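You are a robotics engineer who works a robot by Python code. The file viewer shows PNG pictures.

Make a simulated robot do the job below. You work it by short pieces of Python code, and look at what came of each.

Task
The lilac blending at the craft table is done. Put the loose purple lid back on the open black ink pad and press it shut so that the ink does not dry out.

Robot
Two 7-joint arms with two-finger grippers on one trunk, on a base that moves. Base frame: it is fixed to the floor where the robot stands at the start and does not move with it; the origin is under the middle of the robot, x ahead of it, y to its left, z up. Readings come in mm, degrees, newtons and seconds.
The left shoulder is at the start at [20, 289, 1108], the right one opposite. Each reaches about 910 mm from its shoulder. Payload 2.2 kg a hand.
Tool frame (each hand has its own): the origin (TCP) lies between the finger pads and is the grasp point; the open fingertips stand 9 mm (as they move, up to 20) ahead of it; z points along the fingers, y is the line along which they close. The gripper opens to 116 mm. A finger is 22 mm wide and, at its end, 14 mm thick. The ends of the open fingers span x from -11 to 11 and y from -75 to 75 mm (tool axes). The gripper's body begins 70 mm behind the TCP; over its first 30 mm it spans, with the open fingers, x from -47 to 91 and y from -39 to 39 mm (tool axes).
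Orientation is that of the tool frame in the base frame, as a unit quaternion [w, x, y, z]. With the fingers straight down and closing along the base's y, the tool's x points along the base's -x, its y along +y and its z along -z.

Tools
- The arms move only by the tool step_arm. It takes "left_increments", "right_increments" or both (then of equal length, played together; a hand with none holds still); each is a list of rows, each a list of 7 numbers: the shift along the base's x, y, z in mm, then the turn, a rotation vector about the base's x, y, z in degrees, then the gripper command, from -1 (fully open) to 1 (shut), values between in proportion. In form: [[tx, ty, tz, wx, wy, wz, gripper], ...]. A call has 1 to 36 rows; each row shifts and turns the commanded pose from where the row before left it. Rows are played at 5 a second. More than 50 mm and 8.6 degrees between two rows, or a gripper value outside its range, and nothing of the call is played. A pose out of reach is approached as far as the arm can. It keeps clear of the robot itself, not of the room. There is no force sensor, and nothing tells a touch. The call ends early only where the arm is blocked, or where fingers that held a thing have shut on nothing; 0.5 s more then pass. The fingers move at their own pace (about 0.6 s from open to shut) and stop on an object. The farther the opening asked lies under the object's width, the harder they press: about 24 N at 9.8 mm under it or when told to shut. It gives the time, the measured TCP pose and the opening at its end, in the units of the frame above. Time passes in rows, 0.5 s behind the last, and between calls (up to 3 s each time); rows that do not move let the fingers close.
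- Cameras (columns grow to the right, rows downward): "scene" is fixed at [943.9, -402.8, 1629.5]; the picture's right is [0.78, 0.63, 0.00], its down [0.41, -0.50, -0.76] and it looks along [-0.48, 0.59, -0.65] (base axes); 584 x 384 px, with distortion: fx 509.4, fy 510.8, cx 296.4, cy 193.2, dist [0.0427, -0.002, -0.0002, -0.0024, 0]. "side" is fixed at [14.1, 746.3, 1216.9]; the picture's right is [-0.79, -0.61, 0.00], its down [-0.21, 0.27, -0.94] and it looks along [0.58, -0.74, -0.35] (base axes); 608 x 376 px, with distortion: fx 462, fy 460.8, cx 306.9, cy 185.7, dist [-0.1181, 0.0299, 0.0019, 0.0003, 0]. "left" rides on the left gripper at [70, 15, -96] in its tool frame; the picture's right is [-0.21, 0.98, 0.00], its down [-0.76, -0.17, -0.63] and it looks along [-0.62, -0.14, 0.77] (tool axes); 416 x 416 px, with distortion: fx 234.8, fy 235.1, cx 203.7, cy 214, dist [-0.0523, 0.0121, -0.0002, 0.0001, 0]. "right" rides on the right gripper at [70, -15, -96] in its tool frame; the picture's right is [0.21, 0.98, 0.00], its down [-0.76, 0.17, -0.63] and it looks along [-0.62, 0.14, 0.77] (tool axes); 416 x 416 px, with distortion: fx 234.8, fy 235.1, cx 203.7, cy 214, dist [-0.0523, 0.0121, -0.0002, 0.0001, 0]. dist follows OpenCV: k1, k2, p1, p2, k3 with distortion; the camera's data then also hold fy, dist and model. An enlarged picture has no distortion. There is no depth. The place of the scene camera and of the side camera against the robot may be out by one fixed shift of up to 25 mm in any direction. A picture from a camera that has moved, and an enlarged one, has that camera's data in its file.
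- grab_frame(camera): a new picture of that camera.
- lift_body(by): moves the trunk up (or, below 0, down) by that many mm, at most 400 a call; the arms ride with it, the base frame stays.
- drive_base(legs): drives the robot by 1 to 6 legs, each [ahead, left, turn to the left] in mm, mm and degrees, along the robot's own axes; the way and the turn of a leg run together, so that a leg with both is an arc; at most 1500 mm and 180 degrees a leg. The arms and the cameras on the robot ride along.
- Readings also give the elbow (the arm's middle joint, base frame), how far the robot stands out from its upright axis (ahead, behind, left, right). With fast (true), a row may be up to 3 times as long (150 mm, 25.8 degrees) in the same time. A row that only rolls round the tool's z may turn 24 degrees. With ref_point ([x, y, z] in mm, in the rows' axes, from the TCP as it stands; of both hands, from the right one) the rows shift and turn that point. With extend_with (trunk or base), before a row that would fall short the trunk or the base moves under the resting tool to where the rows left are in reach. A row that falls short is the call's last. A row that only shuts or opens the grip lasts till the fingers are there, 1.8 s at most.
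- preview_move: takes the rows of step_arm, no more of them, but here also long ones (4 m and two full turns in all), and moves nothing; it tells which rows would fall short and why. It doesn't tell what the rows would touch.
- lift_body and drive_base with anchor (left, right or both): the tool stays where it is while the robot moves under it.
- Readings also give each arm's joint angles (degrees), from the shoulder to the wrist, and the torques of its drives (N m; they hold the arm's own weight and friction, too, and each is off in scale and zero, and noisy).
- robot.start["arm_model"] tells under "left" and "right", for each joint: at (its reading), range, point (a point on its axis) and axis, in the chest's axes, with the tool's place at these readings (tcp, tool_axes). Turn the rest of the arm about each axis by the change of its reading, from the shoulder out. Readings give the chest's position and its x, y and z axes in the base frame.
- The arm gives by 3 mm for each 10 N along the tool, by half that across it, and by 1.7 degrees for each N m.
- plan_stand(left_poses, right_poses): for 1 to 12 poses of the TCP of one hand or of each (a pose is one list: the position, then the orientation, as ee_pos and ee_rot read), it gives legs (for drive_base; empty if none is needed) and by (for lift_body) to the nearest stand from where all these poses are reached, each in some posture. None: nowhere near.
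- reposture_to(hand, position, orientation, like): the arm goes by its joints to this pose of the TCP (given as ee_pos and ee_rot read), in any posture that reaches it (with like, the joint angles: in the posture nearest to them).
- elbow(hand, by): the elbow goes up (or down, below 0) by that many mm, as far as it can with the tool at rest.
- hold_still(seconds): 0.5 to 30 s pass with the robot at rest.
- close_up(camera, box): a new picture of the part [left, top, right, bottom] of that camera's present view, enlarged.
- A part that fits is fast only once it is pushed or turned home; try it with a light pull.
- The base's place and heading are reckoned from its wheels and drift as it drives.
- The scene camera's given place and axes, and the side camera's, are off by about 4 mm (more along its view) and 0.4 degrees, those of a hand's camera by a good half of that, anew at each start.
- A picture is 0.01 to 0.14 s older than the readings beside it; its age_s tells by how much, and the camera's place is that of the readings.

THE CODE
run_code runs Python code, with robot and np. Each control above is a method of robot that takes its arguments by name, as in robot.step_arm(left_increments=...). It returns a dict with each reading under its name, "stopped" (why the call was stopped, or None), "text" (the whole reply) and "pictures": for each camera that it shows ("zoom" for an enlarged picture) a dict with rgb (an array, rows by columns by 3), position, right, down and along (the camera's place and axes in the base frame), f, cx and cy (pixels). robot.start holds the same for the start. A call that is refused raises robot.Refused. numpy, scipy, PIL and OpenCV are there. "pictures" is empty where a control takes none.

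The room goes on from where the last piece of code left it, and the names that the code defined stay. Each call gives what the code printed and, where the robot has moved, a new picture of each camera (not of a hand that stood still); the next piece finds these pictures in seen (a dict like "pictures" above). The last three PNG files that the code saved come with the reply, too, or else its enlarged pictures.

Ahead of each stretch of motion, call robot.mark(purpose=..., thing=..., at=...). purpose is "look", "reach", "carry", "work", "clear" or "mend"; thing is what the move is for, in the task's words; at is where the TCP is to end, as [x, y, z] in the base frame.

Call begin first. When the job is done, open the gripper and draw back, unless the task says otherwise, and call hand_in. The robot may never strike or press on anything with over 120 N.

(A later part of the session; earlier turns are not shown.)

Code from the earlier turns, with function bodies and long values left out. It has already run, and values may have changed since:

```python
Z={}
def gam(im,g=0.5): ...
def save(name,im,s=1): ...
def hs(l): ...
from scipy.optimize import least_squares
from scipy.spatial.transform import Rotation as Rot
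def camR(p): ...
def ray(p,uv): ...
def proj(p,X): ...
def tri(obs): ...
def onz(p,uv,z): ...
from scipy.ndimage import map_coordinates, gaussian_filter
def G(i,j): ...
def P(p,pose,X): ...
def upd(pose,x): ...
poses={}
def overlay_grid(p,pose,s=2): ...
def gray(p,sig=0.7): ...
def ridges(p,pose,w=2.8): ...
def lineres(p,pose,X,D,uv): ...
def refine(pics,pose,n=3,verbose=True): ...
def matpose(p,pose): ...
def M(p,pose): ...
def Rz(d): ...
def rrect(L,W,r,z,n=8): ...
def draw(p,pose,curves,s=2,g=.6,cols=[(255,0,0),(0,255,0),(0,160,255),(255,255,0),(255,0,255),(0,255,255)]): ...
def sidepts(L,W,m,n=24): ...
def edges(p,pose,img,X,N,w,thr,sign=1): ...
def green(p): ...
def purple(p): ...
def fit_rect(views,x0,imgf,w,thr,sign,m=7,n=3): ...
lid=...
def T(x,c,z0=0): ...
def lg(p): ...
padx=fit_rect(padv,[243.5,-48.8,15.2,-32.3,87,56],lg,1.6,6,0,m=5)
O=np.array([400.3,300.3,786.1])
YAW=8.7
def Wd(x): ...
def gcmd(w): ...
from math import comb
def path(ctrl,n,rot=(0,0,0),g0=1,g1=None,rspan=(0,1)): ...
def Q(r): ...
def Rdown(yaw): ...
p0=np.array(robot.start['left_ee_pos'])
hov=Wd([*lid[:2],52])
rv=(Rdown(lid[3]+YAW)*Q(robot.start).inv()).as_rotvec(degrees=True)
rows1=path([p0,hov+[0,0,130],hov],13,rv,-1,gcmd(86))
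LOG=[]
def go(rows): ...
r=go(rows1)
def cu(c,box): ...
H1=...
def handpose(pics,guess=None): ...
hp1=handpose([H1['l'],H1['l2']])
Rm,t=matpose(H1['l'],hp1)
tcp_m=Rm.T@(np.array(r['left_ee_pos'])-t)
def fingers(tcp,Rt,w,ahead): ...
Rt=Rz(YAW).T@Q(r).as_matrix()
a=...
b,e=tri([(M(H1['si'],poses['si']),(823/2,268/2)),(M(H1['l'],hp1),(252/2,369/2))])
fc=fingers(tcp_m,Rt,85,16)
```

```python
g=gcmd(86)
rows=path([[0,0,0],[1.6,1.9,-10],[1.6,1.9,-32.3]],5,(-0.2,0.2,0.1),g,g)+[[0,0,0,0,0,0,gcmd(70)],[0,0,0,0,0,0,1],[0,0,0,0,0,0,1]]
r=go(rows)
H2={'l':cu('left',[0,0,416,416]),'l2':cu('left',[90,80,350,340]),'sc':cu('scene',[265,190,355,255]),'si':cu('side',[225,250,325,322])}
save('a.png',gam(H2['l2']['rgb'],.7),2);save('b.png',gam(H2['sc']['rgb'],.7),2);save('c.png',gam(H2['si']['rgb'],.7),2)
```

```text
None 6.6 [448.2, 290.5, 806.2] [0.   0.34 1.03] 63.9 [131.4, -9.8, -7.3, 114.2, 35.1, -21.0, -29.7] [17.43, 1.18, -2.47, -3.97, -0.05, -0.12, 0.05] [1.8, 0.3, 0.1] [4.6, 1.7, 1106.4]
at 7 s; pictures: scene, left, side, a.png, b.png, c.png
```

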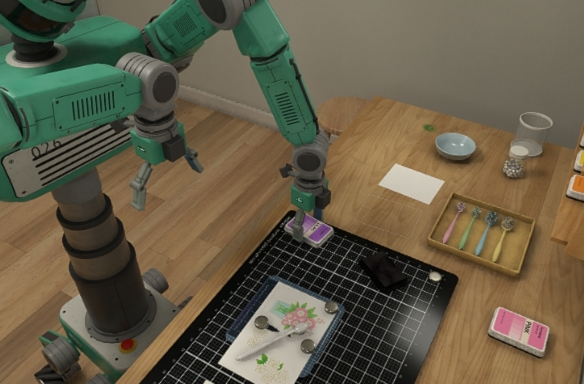

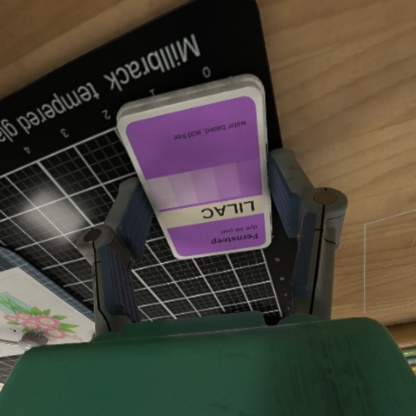

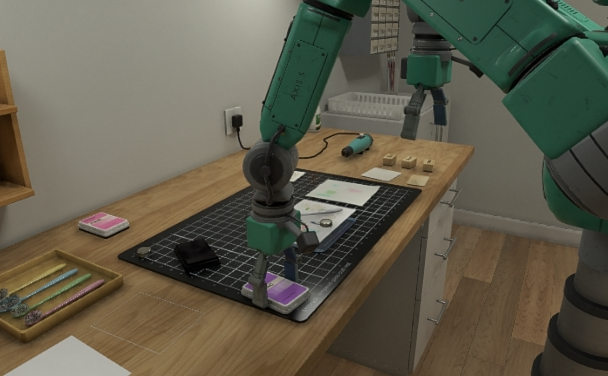

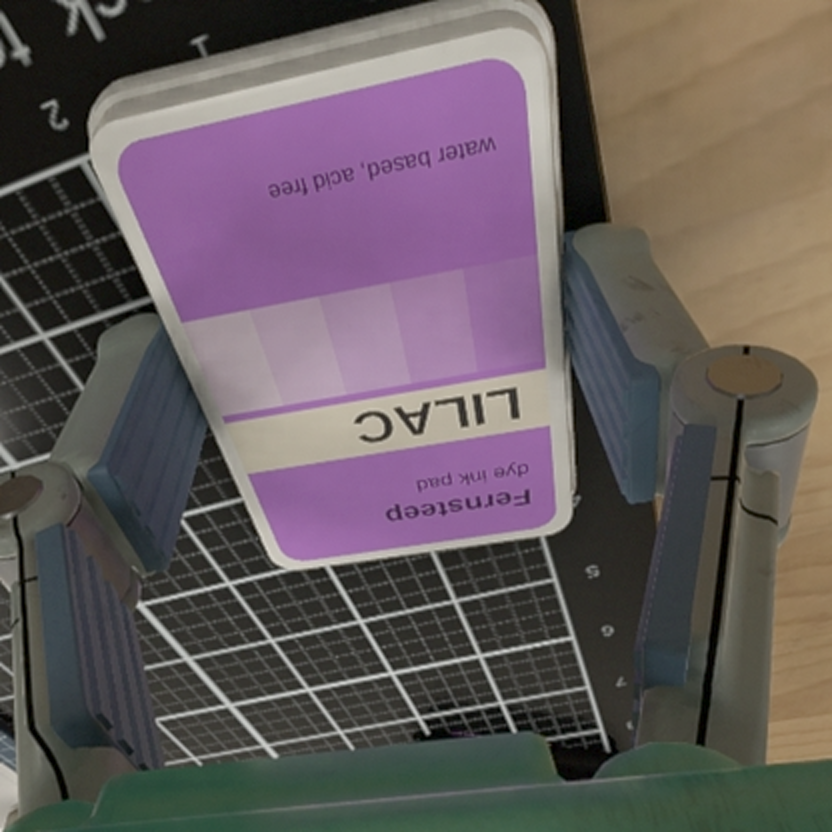

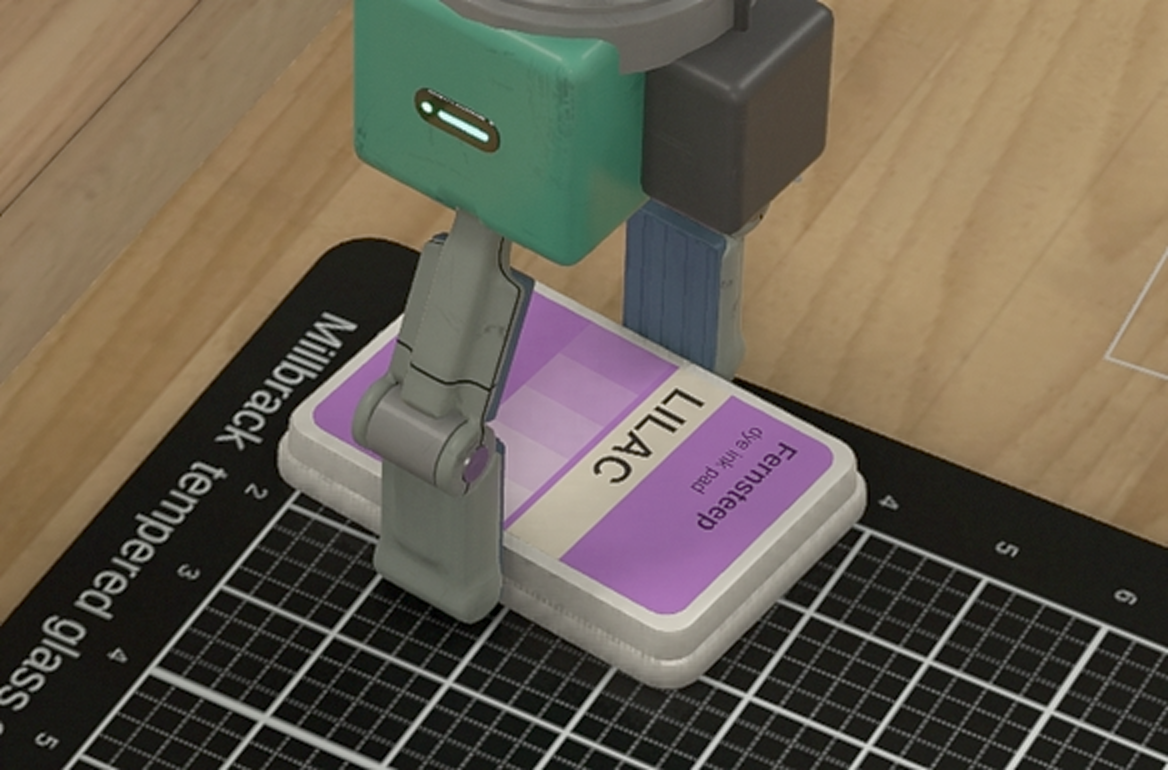

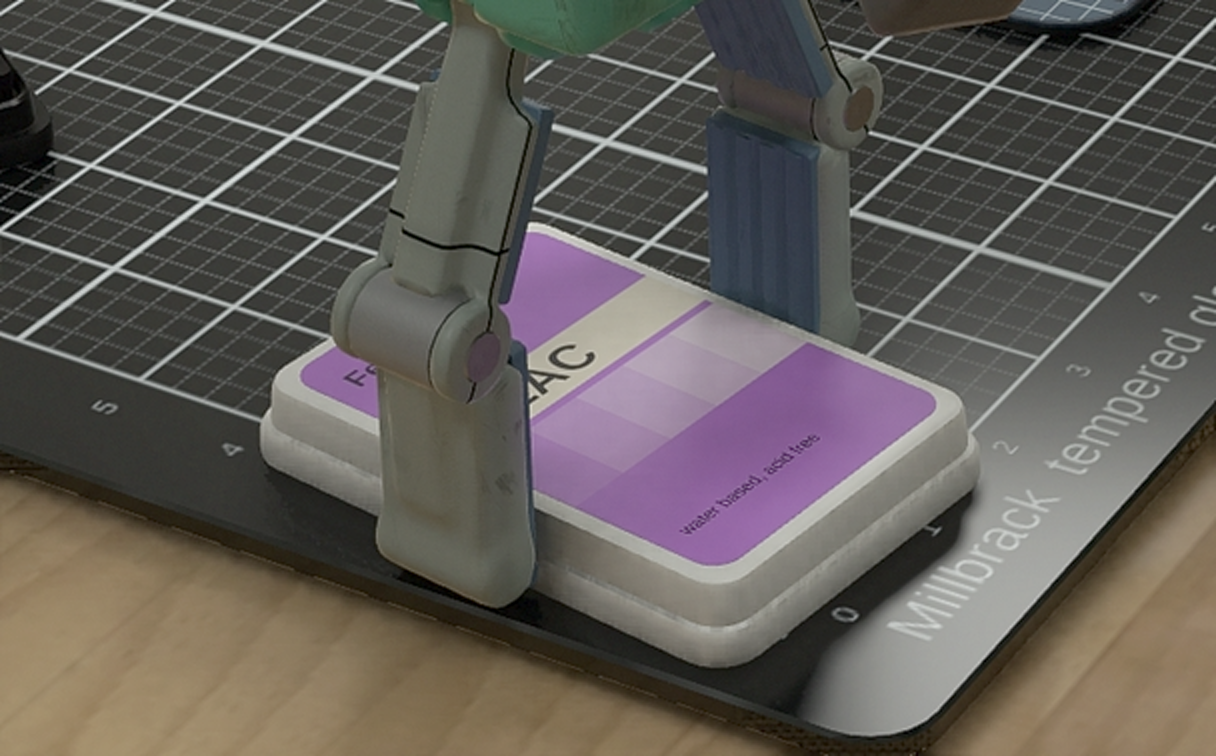

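```python
def Rof(x): return Rz(x[5])@Rot.from_rotvec([x[3],x[4],0],degrees=True).as_matrix()
def fit_lid(views,x0,w=2.5,n=4):
    x=np.array(x0,float);S,N=sidepts(89.0,57.05,7)
    def geo(x):
        R=Rof(x);return np.c_[S*[44.5,28.525],np.zeros(len(S))]@R.T+x[:3],N@R.T,np.c_[N[:,1],N[:,0],N[:,2]]@R.T
    for it in range(n):
        X,Nn,D=geo(x);ob=[(p,po)+edges(p,po,purple(p),X,Nn,w if it<2 else 2.0,25,-1) for p,po in views];ob=[o for o in ob if len(o[2])]
        def f(x):
            X,Nn,D=geo(x);return np.concatenate([lineres(p,po,X[k],D[k],uv) for p,po,k,uv in ob])
        s=least_squares(f,x,loss='cauchy',f_scale=.5 if it else 2);x=s.x
    print([len(o[2]) for o in ob],np.median(abs(s.fun)).round(3));return x
hp2=handpose([H2['l'],H2['l2']])
Rm,t=matpose(H2['l'],hp2);print(Rot.from_matrix(Rm).as_rotvec(degrees=True),t)
L2=fit_lid([(H2['l2'],hp2),(H2['sc'],poses['sc']),(H2['si'],poses['si'])],[*lid[:3],0,0,lid[3]]);print(L2)
print(fit_lid([(H2['l2'],hp2)],L2))
r2=r
dxy=Rz(YAW)@np.array([padx[0]-L2[0],padx[1]-L2[1],0]);dyaw=padx[3]-L2[5];print(dxy,dyaw)
end=dxy+[0,0,25]
rows=path([[0,0,0],[0,0,70],dxy+[0,0,75],end],15,(0,0,dyaw),1,1,rspan=(0.1,0.9))
print(np.cumsum(np.array(rows),0)[:,:6])
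print(robot.preview_move(left_increments=rows)['text'])
```

```text
n 190 med 0.065
[0.32 0.04 8.66] [400.01 302.43 787.05]
[66, 54, 46] 0.076
[ 45.28 -18.08  13.23  -0.08  -0.01  -7.75]
[66] 0.038
[ 45.29 -18.06  13.22  -0.07   0.03  -7.76]
[200.43  -0.64   0.  ] -24.526849795127383
[[  0.13  -0.     3.04   0.     0.    -0.  ]
 [  1.9   -0.01  11.41   0.     0.    -0.12]
 [  8.36  -0.03  22.91   0.     0.    -1.05]
 [ 20.95  -0.07  34.35   0.     0.    -2.75]
 [ 38.58  -0.12  43.83   0.     0.    -5.04]
 [ 59.59  -0.19  50.89   0.     0.    -7.76]
 [ 82.56  -0.26  55.54   0.     0.   -10.73]
 [106.31  -0.34  57.88   0.     0.   -13.79]
 [129.76  -0.41  57.97   0.     0.   -16.77]
 [151.82  -0.48  55.8    0.     0.   -19.48]
 [171.35  -0.54  51.35   0.     0.   -21.78]
 [186.98  -0.59  44.56   0.     0.   -23.47]
 [196.85  -0.62  35.85   0.     0.   -24.4 ]
 [200.18  -0.63  28.03   0.     0.   -24.53]
 [200.43  -0.64  25.     0.     0.   -24.53]]
every row is in reach
at 7 s; pictures: scene, side
```

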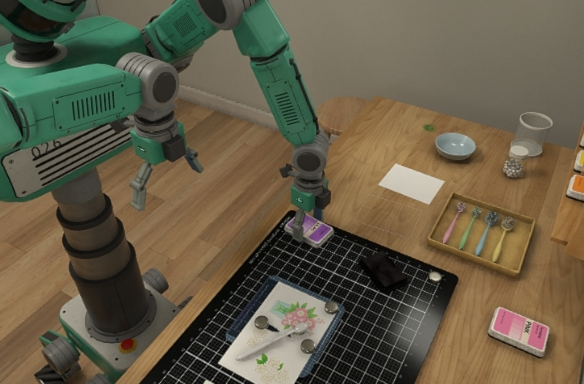

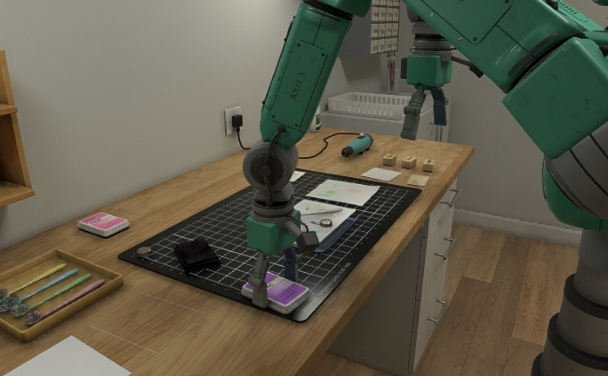

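```python
tgt=np.array(r2['left_ee_pos'])+dxy+[0,0,5]
robot.mark(purpose='carry',thing='purple lid',at=[float(v) for v in tgt])
r=go(rows)
def shots():
    return {'l':cu('left',[0,0,416,416]),'l2':cu('left',[80,40,320,280]),'sc':cu('scene',[338,232,432,300]),'si':cu('side',[148,218,248,284])}
H3=shots()
save('a.png',gam(H3['l']['rgb'],.55),2);save('b.png',gam(H3['sc']['rgb'],.55),2);save('c.png',gam(H3['si']['rgb'],.55),2)
```

```text
None 10.0 [647.5, 289.6, 832.9] [ -0.12  -0.12 -23.65] 63.9 [113.8, -8.8, -15.1, 64.2, 22.0, -52.4, -35.6] [24.27, 0.45, -3.18, -6.75, -0.02, 0.1, 0.01] [1.8, 0.3, 0.1] [4.8, 1.8, 1106.4]
at 10 s; pictures: scene, left, side, a.png, b.png, c.png
```

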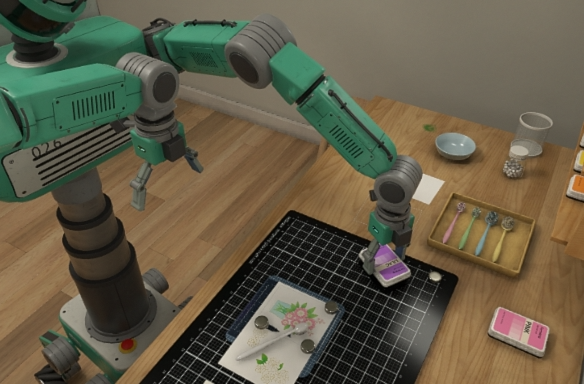

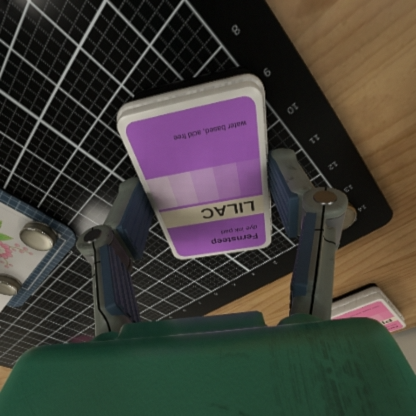

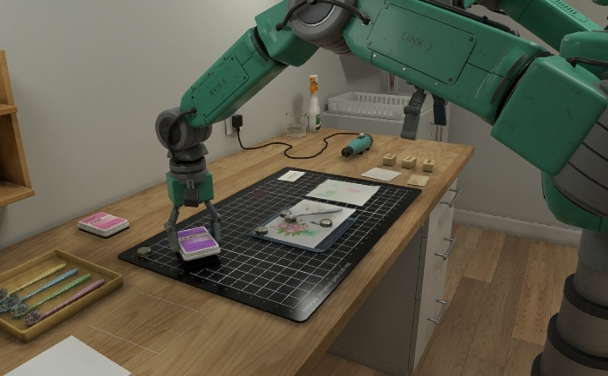

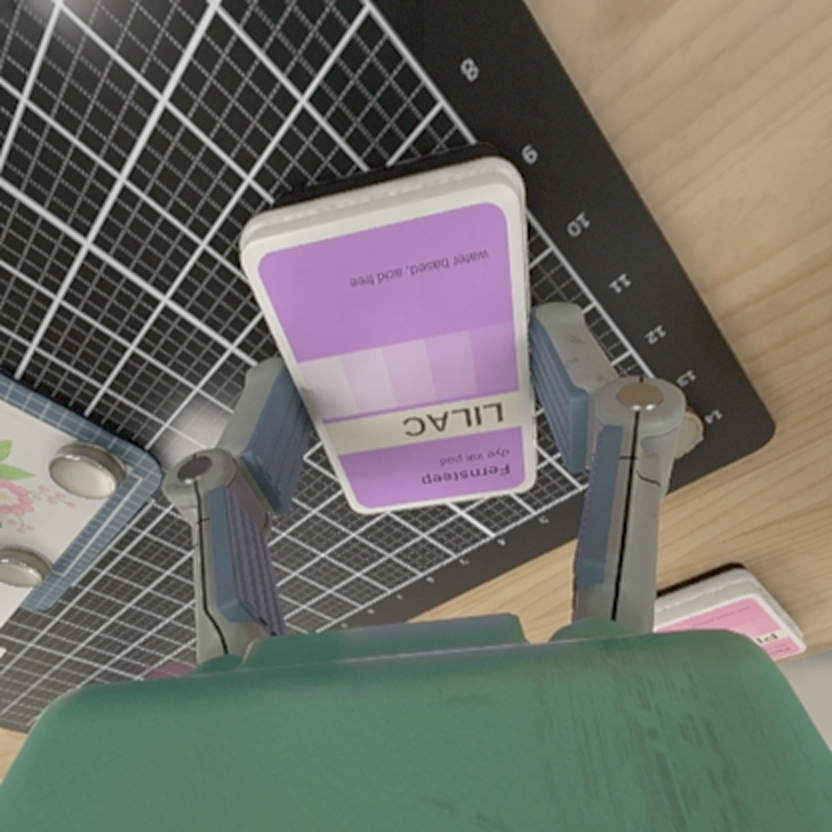

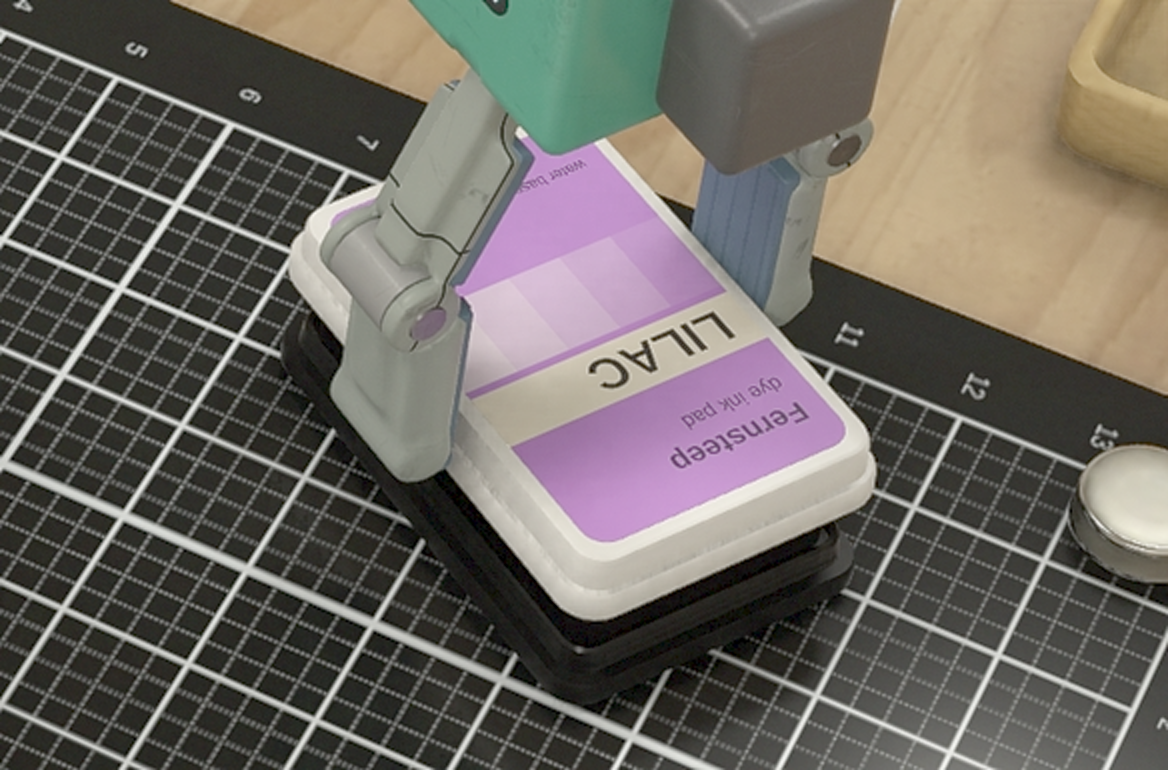

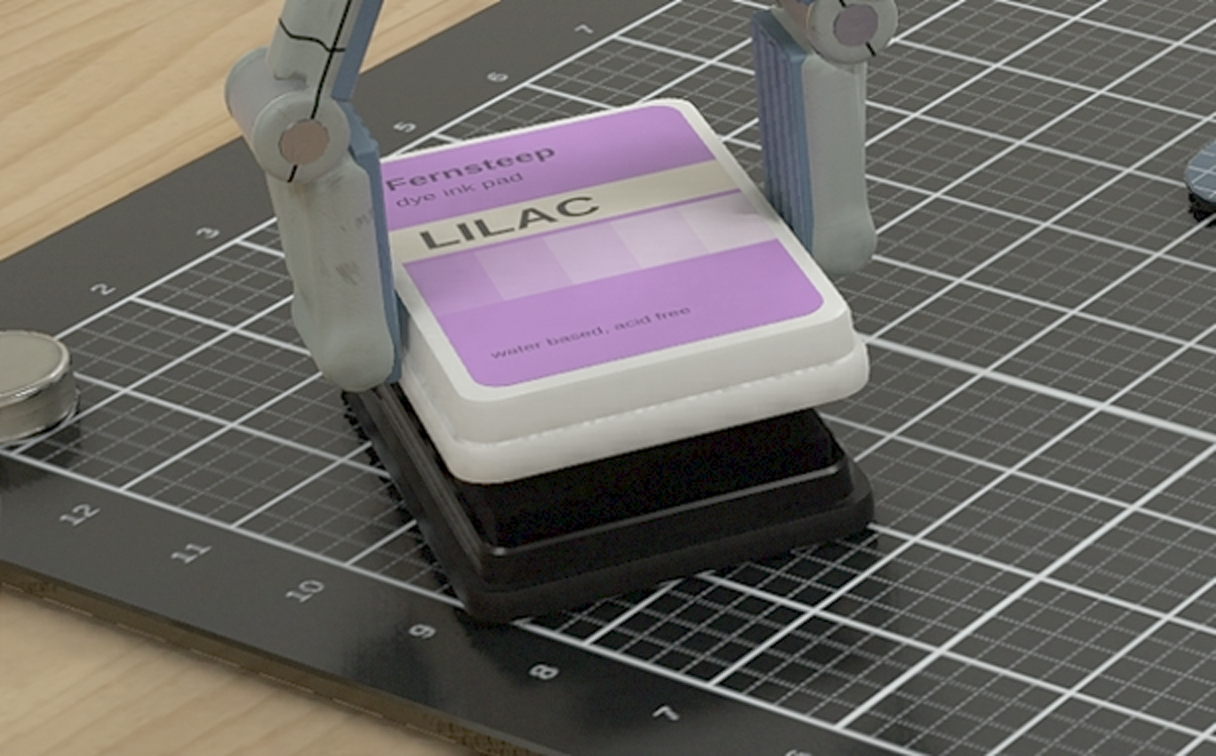

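```python
def measure(H,guess):
    p=H['l'];Rg=Rot.from_rotvec([0.32,0.04,8.66],degrees=True).as_matrix()
    hp=handpose([H['l'],H['l2']],(camR(p)@Rg,Rg.T@(p['position']-np.array([400.0,302.4,787.0]))))
    Rm,t=matpose(H['l'],hp);print('mat',Rot.from_matrix(Rm).as_rotvec(degrees=True),t)
    V=[(H['l2'],hp),(H['sc'],poses['sc']),(H['si'],poses['si'])]
    L=fit_lid(V,guess,w=4);print('lid all',L)
    print('lid fixed',fit_lid(V[1:],L));print('lid hand',fit_lid(V[:1],L));return hp,L
hp3,L3=measure(H3,[padx[0]-1,padx[1],39.5,0,0,padx[3]])
print(padx)
# pink pad
c4=np.array([onz(M(Z['sc_pink'],poses['sc']),uv,14) for uv in [(178,57),(455,168),(418,299),(135,175)]]);print(c4)
d=c4[1]+c4[2]-c4[0]-c4[3]
def pinkf(p):
    a=p['rgb'].astype(float);return gaussian_filter(a[...,0]-a[...,1],.7)
pv=[(Z['sc_pink'],poses['sc']),(Z['si_pink'],poses['si'])]
pk=fit_rect(pv,[*c4.mean(0),np.degrees(np.arctan2(d[1],d[0])),89,57],pinkf,4,15,-1);print(pk)
cs=[T(pk,c) for c in [rrect(pk[4],pk[5],5,pk[2]),rrect(99.5,68,8,pk[2]-13.2),rrect(99.5,68,8,pk[2]-18.2)]]
save('a.png',draw(*pv[1],cs));
pc=[T(padx,c) for c in [rrect(92,60,5,11),rrect(99,67,8,0),rrect(99,67,8,4.5)]]
H3['l3']=cu('left',[110,20,280,190])
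save('b.png',draw(H3['l3'],hp3,pc,s=3,g=.45));save('c.png',draw(H3['si'],poses['si'],pc,g=.45))
```

```text
n 256 med 0.074
mat [ 0.46 -0.    8.71] [399.97 303.79 787.19]
[66, 47, 60] 0.139
lid all [243.5  -49.57  39.4    0.04  -0.12 -32.41]
[47, 60] 0.063
lid fixed [243.54 -49.66  39.4    0.03  -0.16 -32.42]
[65] 0.026
lid hand [243.53 -49.52  39.33  -0.05  -0.17 -32.38]
[243.31 -49.03  15.95 -32.28  86.77  55.36]
[[479.16 -26.45  14.  ]
 [569.44 -25.74  14.  ]
 [567.96 -83.39  14.  ]
 [478.23 -81.89  14.  ]]
146 0.13613672745737254
[523.59 -54.02  12.94   0.03  89.05  57.1 ]
at 10 s; pictures: a.png, b.png, c.png
```

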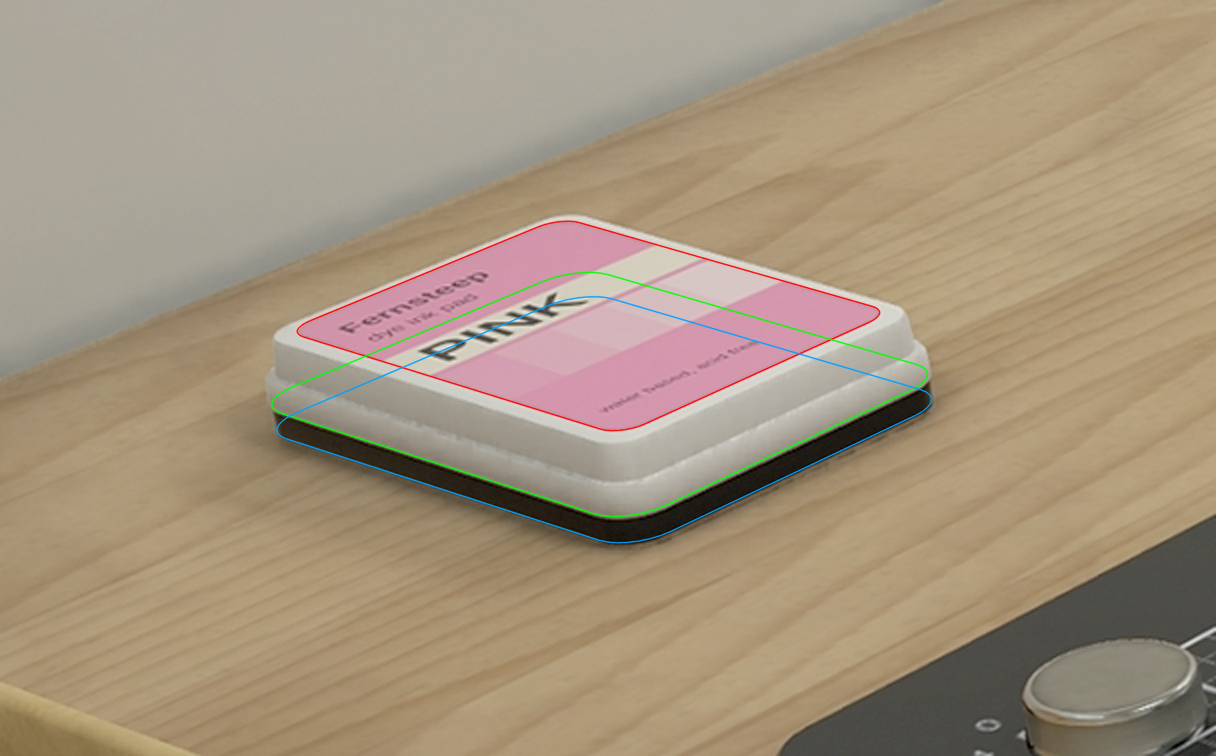

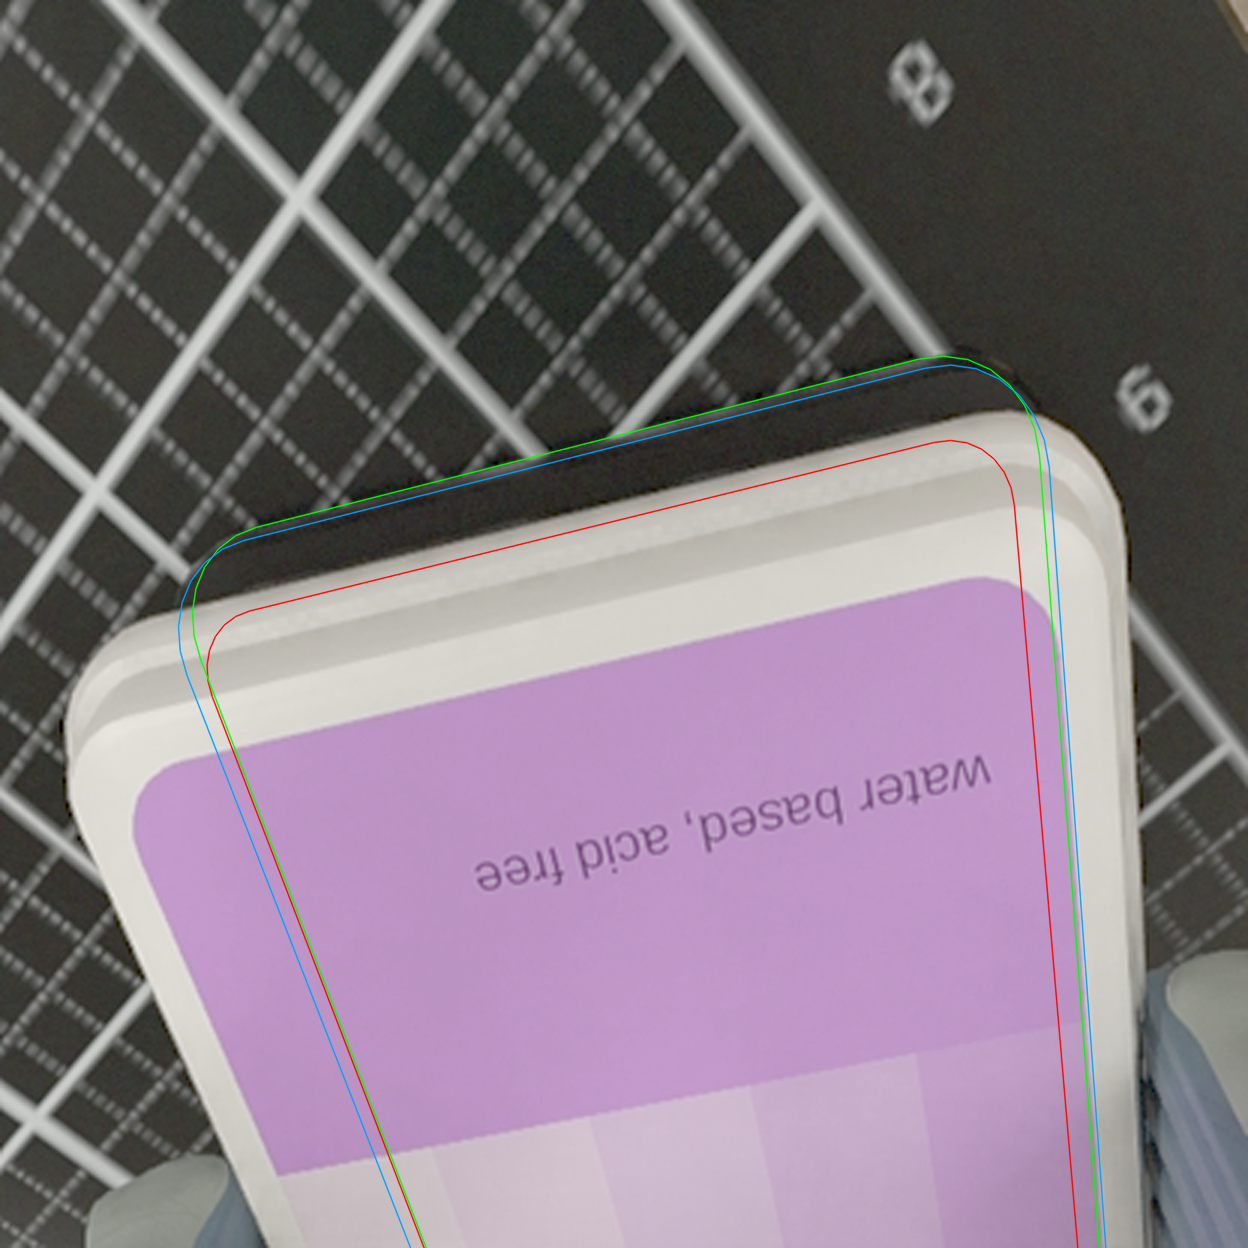

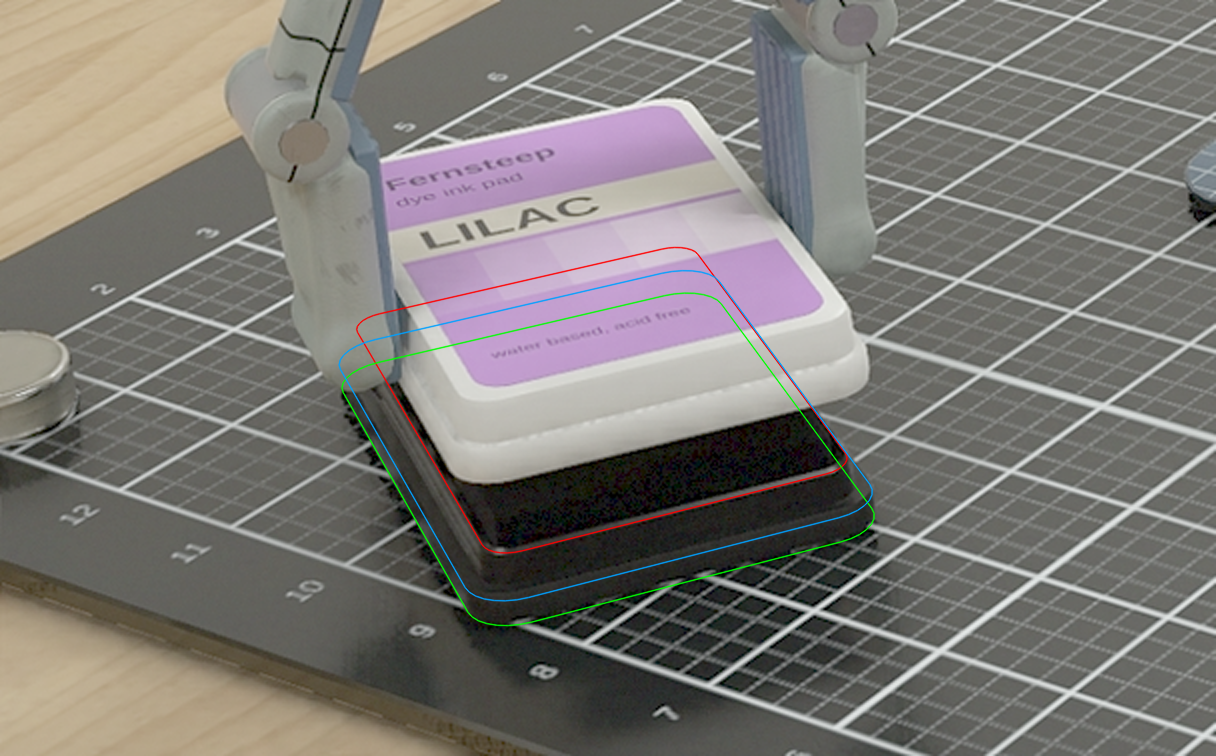

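```python
r=go(path([[0,0,0],[-0.3,0.45,-5],[-0.3,0.45,-20.5]],5,(0,0.1,0.1),1,1))
H4=shots()
hp4,L4=measure(H4,[padx[0],padx[1],39.4+r['left_ee_pos'][2]-832.9,0,0,padx[3]])
save('a.png',gam(H4['l2']['rgb'],.55),2);save('b.png',gam(H4['sc']['rgb'],.55),2);save('c.png',gam(H4['si']['rgb'],.55),2)
```

```text
None 11.3 [649.0, 289.8, 813.5] [  0.    -0.12 -23.65] 63.9 [111.6, -8.5, -14.9, 63.1, 21.9, -51.2, -35.4] [21.64, 0.59, -2.79, -6.49, 0.01, 0.18, 0.08] [1.9, 0.3, 0.1] [4.3, 1.5, 1106.3]
n 238 med 0.067
mat [ 0.34 -0.18  8.65] [400.81 303.65 786.77]
[65, 46, 60] 0.059
lid all [243.95 -49.36  20.41   0.04  -0.18 -32.4 ]
[46, 60] 0.055
lid fixed [243.96 -49.39  20.41   0.04  -0.18 -32.42]
[65] 0.038
lid hand [243.95 -49.34  20.43   0.06  -0.17 -32.38]
at 11 s; pictures: scene, left, side, a.png, b.png, c.png
```

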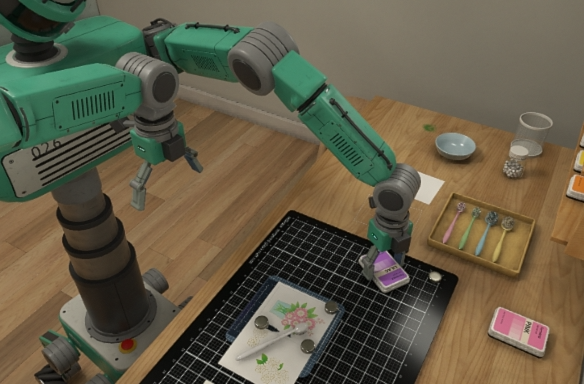

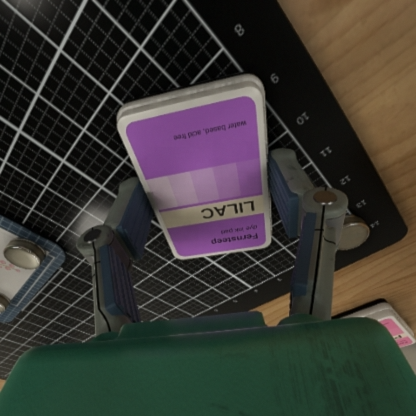

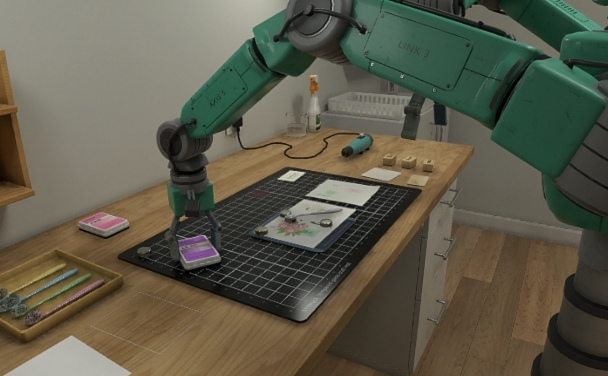

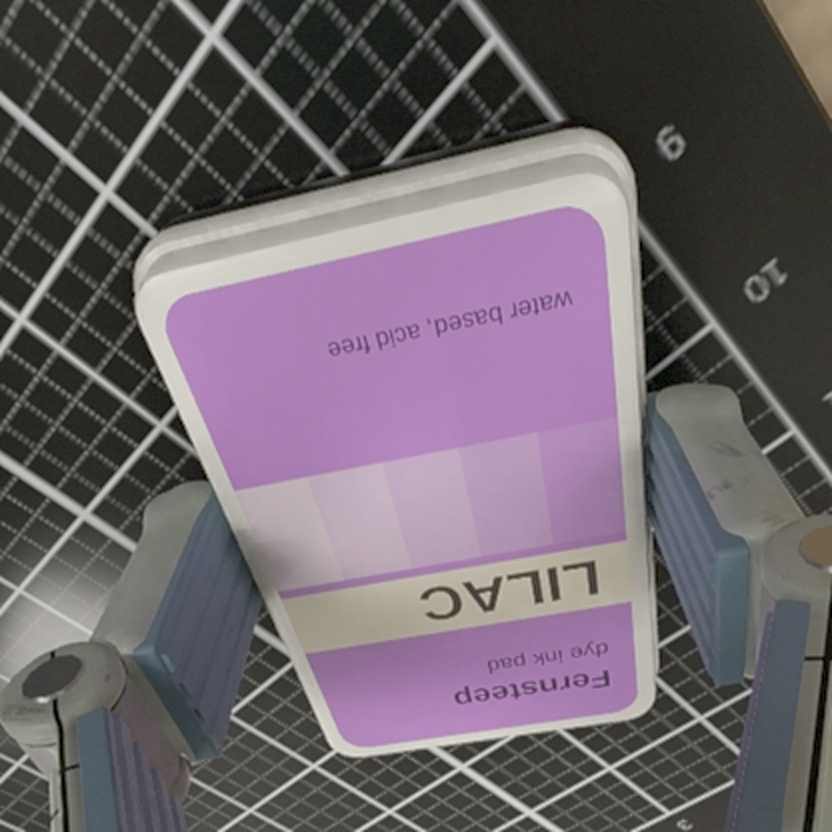

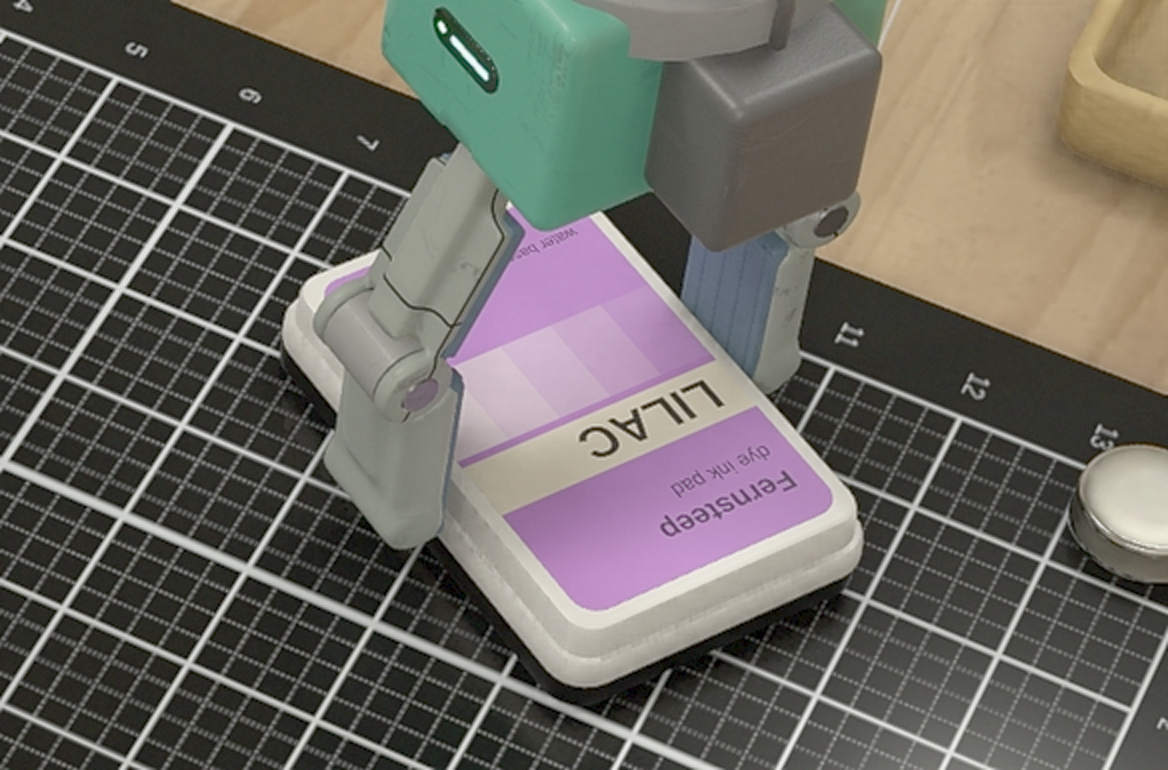

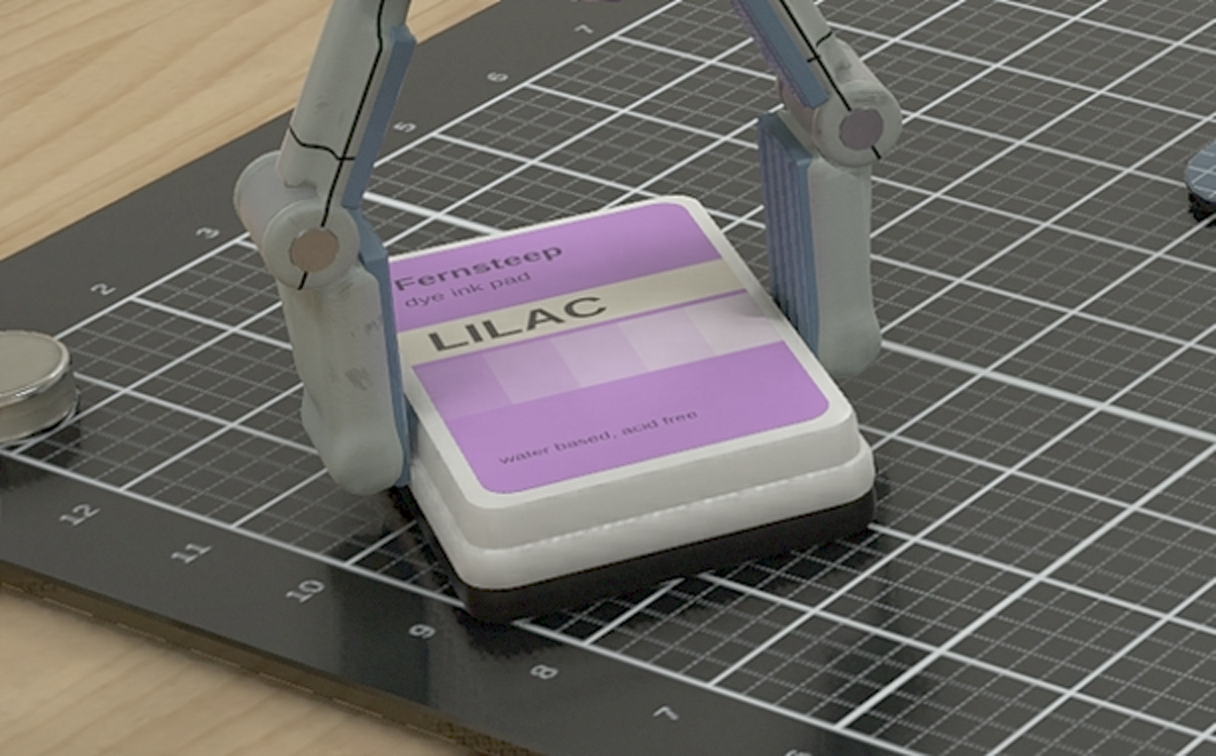

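```python
robot.mark(purpose='work',thing='purple lid',at=[648.6,289.9,811.0])
r=go([[-0.3,0.1,-2,0,0,0,1],[-0.2,0.1,-2,0,0,0,1],[0,0,-2,0,0,0,1],[0,0,-1.5,0,0,0,1]])
H5=shots()
hp5,L5=measure(H5,[L4[0],L4[1],19,0,0,L4[5]])
save('a.png',gam(H5['l2']['rgb'],.55),2);save('b.png',gam(H5['sc']['rgb'],.55),2);save('c.png',gam(H5['si']['rgb'],.55),2)
```

```text
None 12.3 [647.4, 290.5, 812.7] [ -0.23   0.   -23.77] 63.9 [111.0, -8.2, -14.8, 62.3, 21.8, -51.4, -35.4] [13.62, 0.37, -0.83, -3.05, 0.17, 0.13, 0.08] [1.8, 0.3, 0.1] [3.0, -0.3, 1106.5]
n 242 med 0.071
mat [ 0.48 -0.09  8.62] [399.95 303.78 787.01]
[66, 45, 60] 0.057
lid all [243.58 -49.2   19.24  -0.07   0.   -32.43]
[45, 60] 0.068
lid fixed [243.59 -49.23  19.24  -0.07  -0.   -32.44]
[66] 0.03
lid hand [243.57 -49.17  19.24  -0.06  -0.02 -32.41]
at 12 s; pictures: scene, side, a.png, b.png, c.png
```

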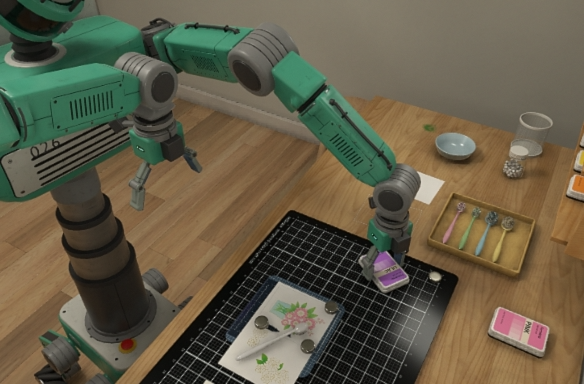

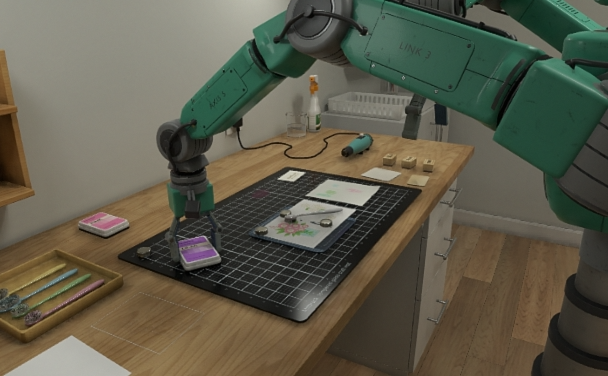

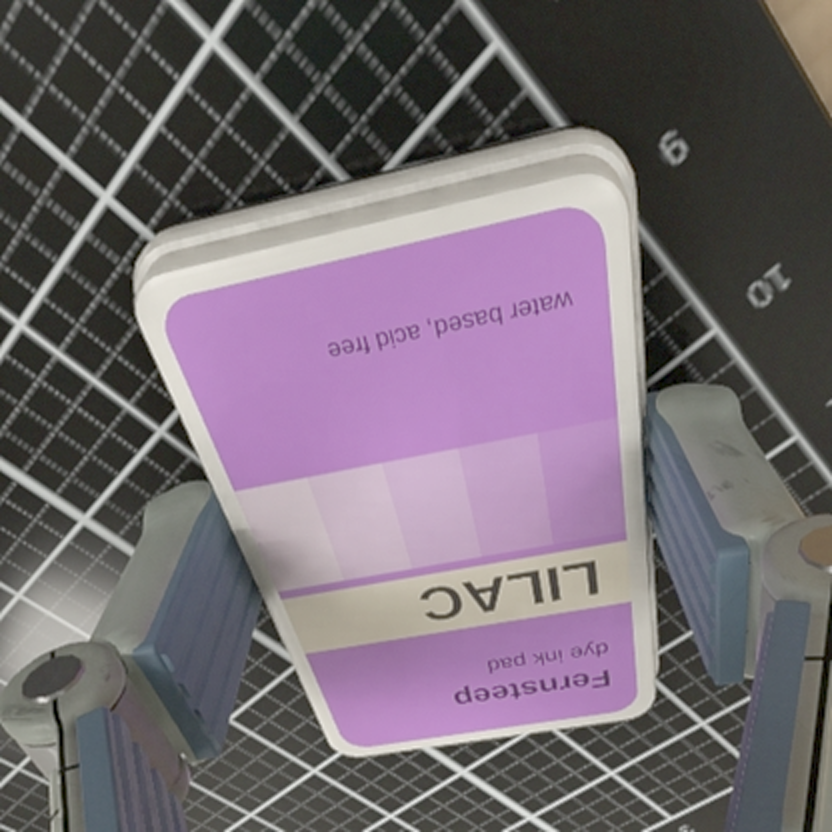

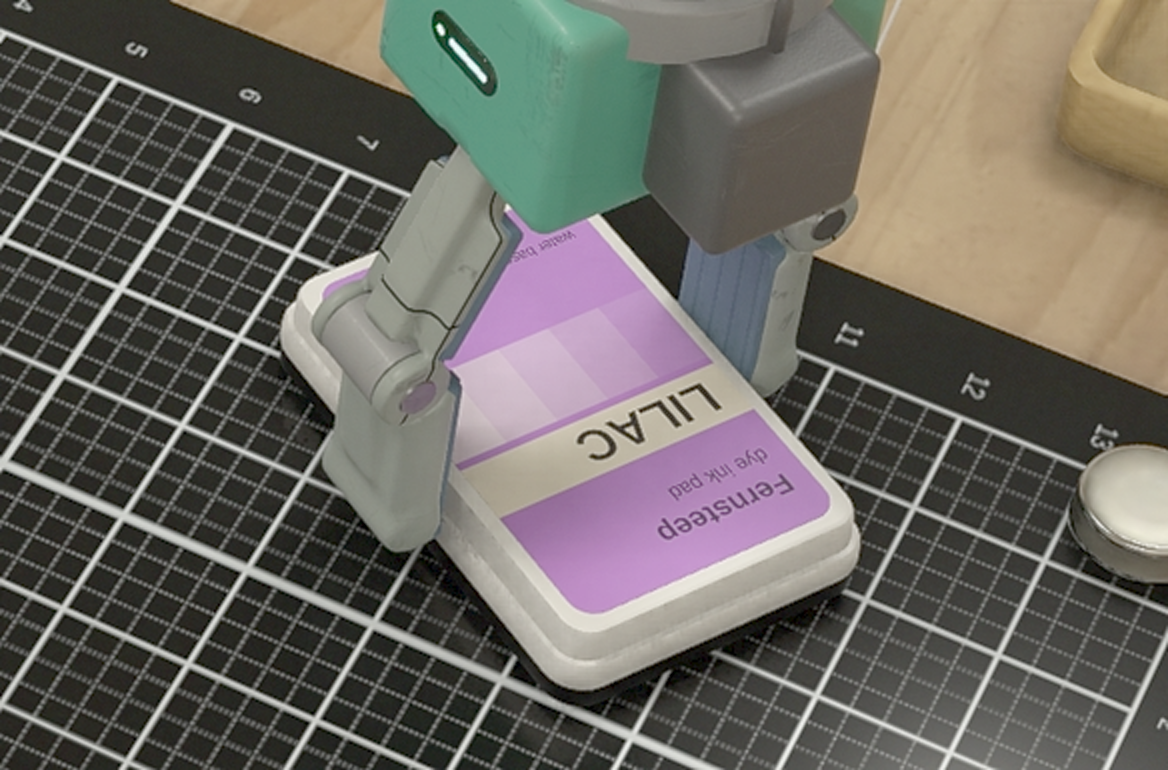

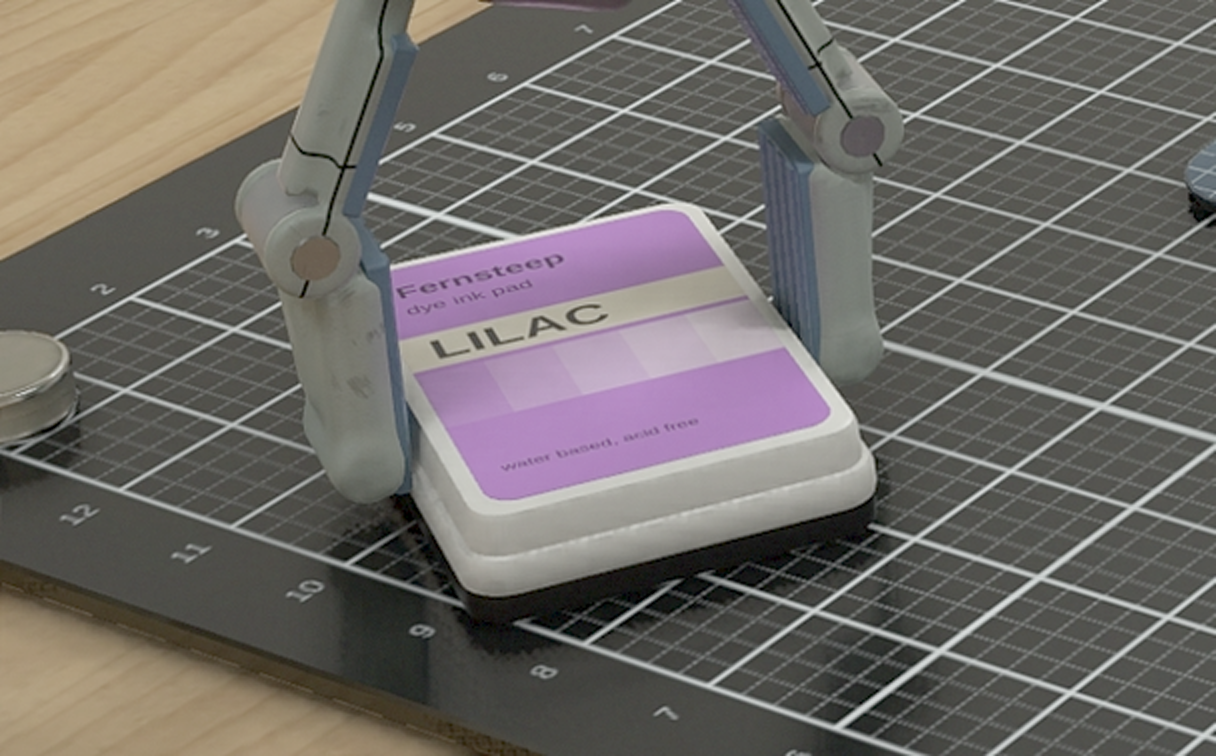

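```python
r=go([[0,0,-2,0,0,0,1],[0,0,-2,0,0,0,1],[0,0,-2,0,0,0,1]])
H6=shots()
hp6,L6=measure(H6,[L5[0],L5[1],18.5,0,0,L5[5]])
def inhand(hp,L): return hp[0]@(L[:3]-hp[1])
print(inhand(hp3,L3),inhand(hp5,L5),inhand(hp6,L6))
save('b.png',gam(H6['sc']['rgb'],.55),2);save('c.png',gam(H6['si']['rgb'],.55),2)
```

```text
None 13.3 [649.4, 289.5, 809.7] [ -0.35   0.   -23.77] 64.9 [110.5, -8.0, -14.8, 61.7, 21.7, -51.5, -35.4] [12.94, 0.14, -1.48, -3.07, 0.14, 1.09, 0.1] [1.7, 0.3, 0.1] [2.4, -1.0, 1107.1]
n 228 med 0.067
mat [ 0.4  -0.1   8.62] [400.48 304.46 787.94]
[65, 45, 61] 0.052
lid all [243.79 -49.26  19.18  -0.1    0.09 -32.4 ]
[45, 61] 0.056
lid fixed [243.81 -49.3   19.18  -0.1    0.08 -32.42]
[65] 0.019
lid hand [243.8  -49.23  19.19  -0.18   0.09 -32.39]
[  1.81  -9.68 123.83] [  1.86  -9.67 123.86] [  1.74  -8.18 121.47]
at 13 s; pictures: scene, side, b.png, c.png
```

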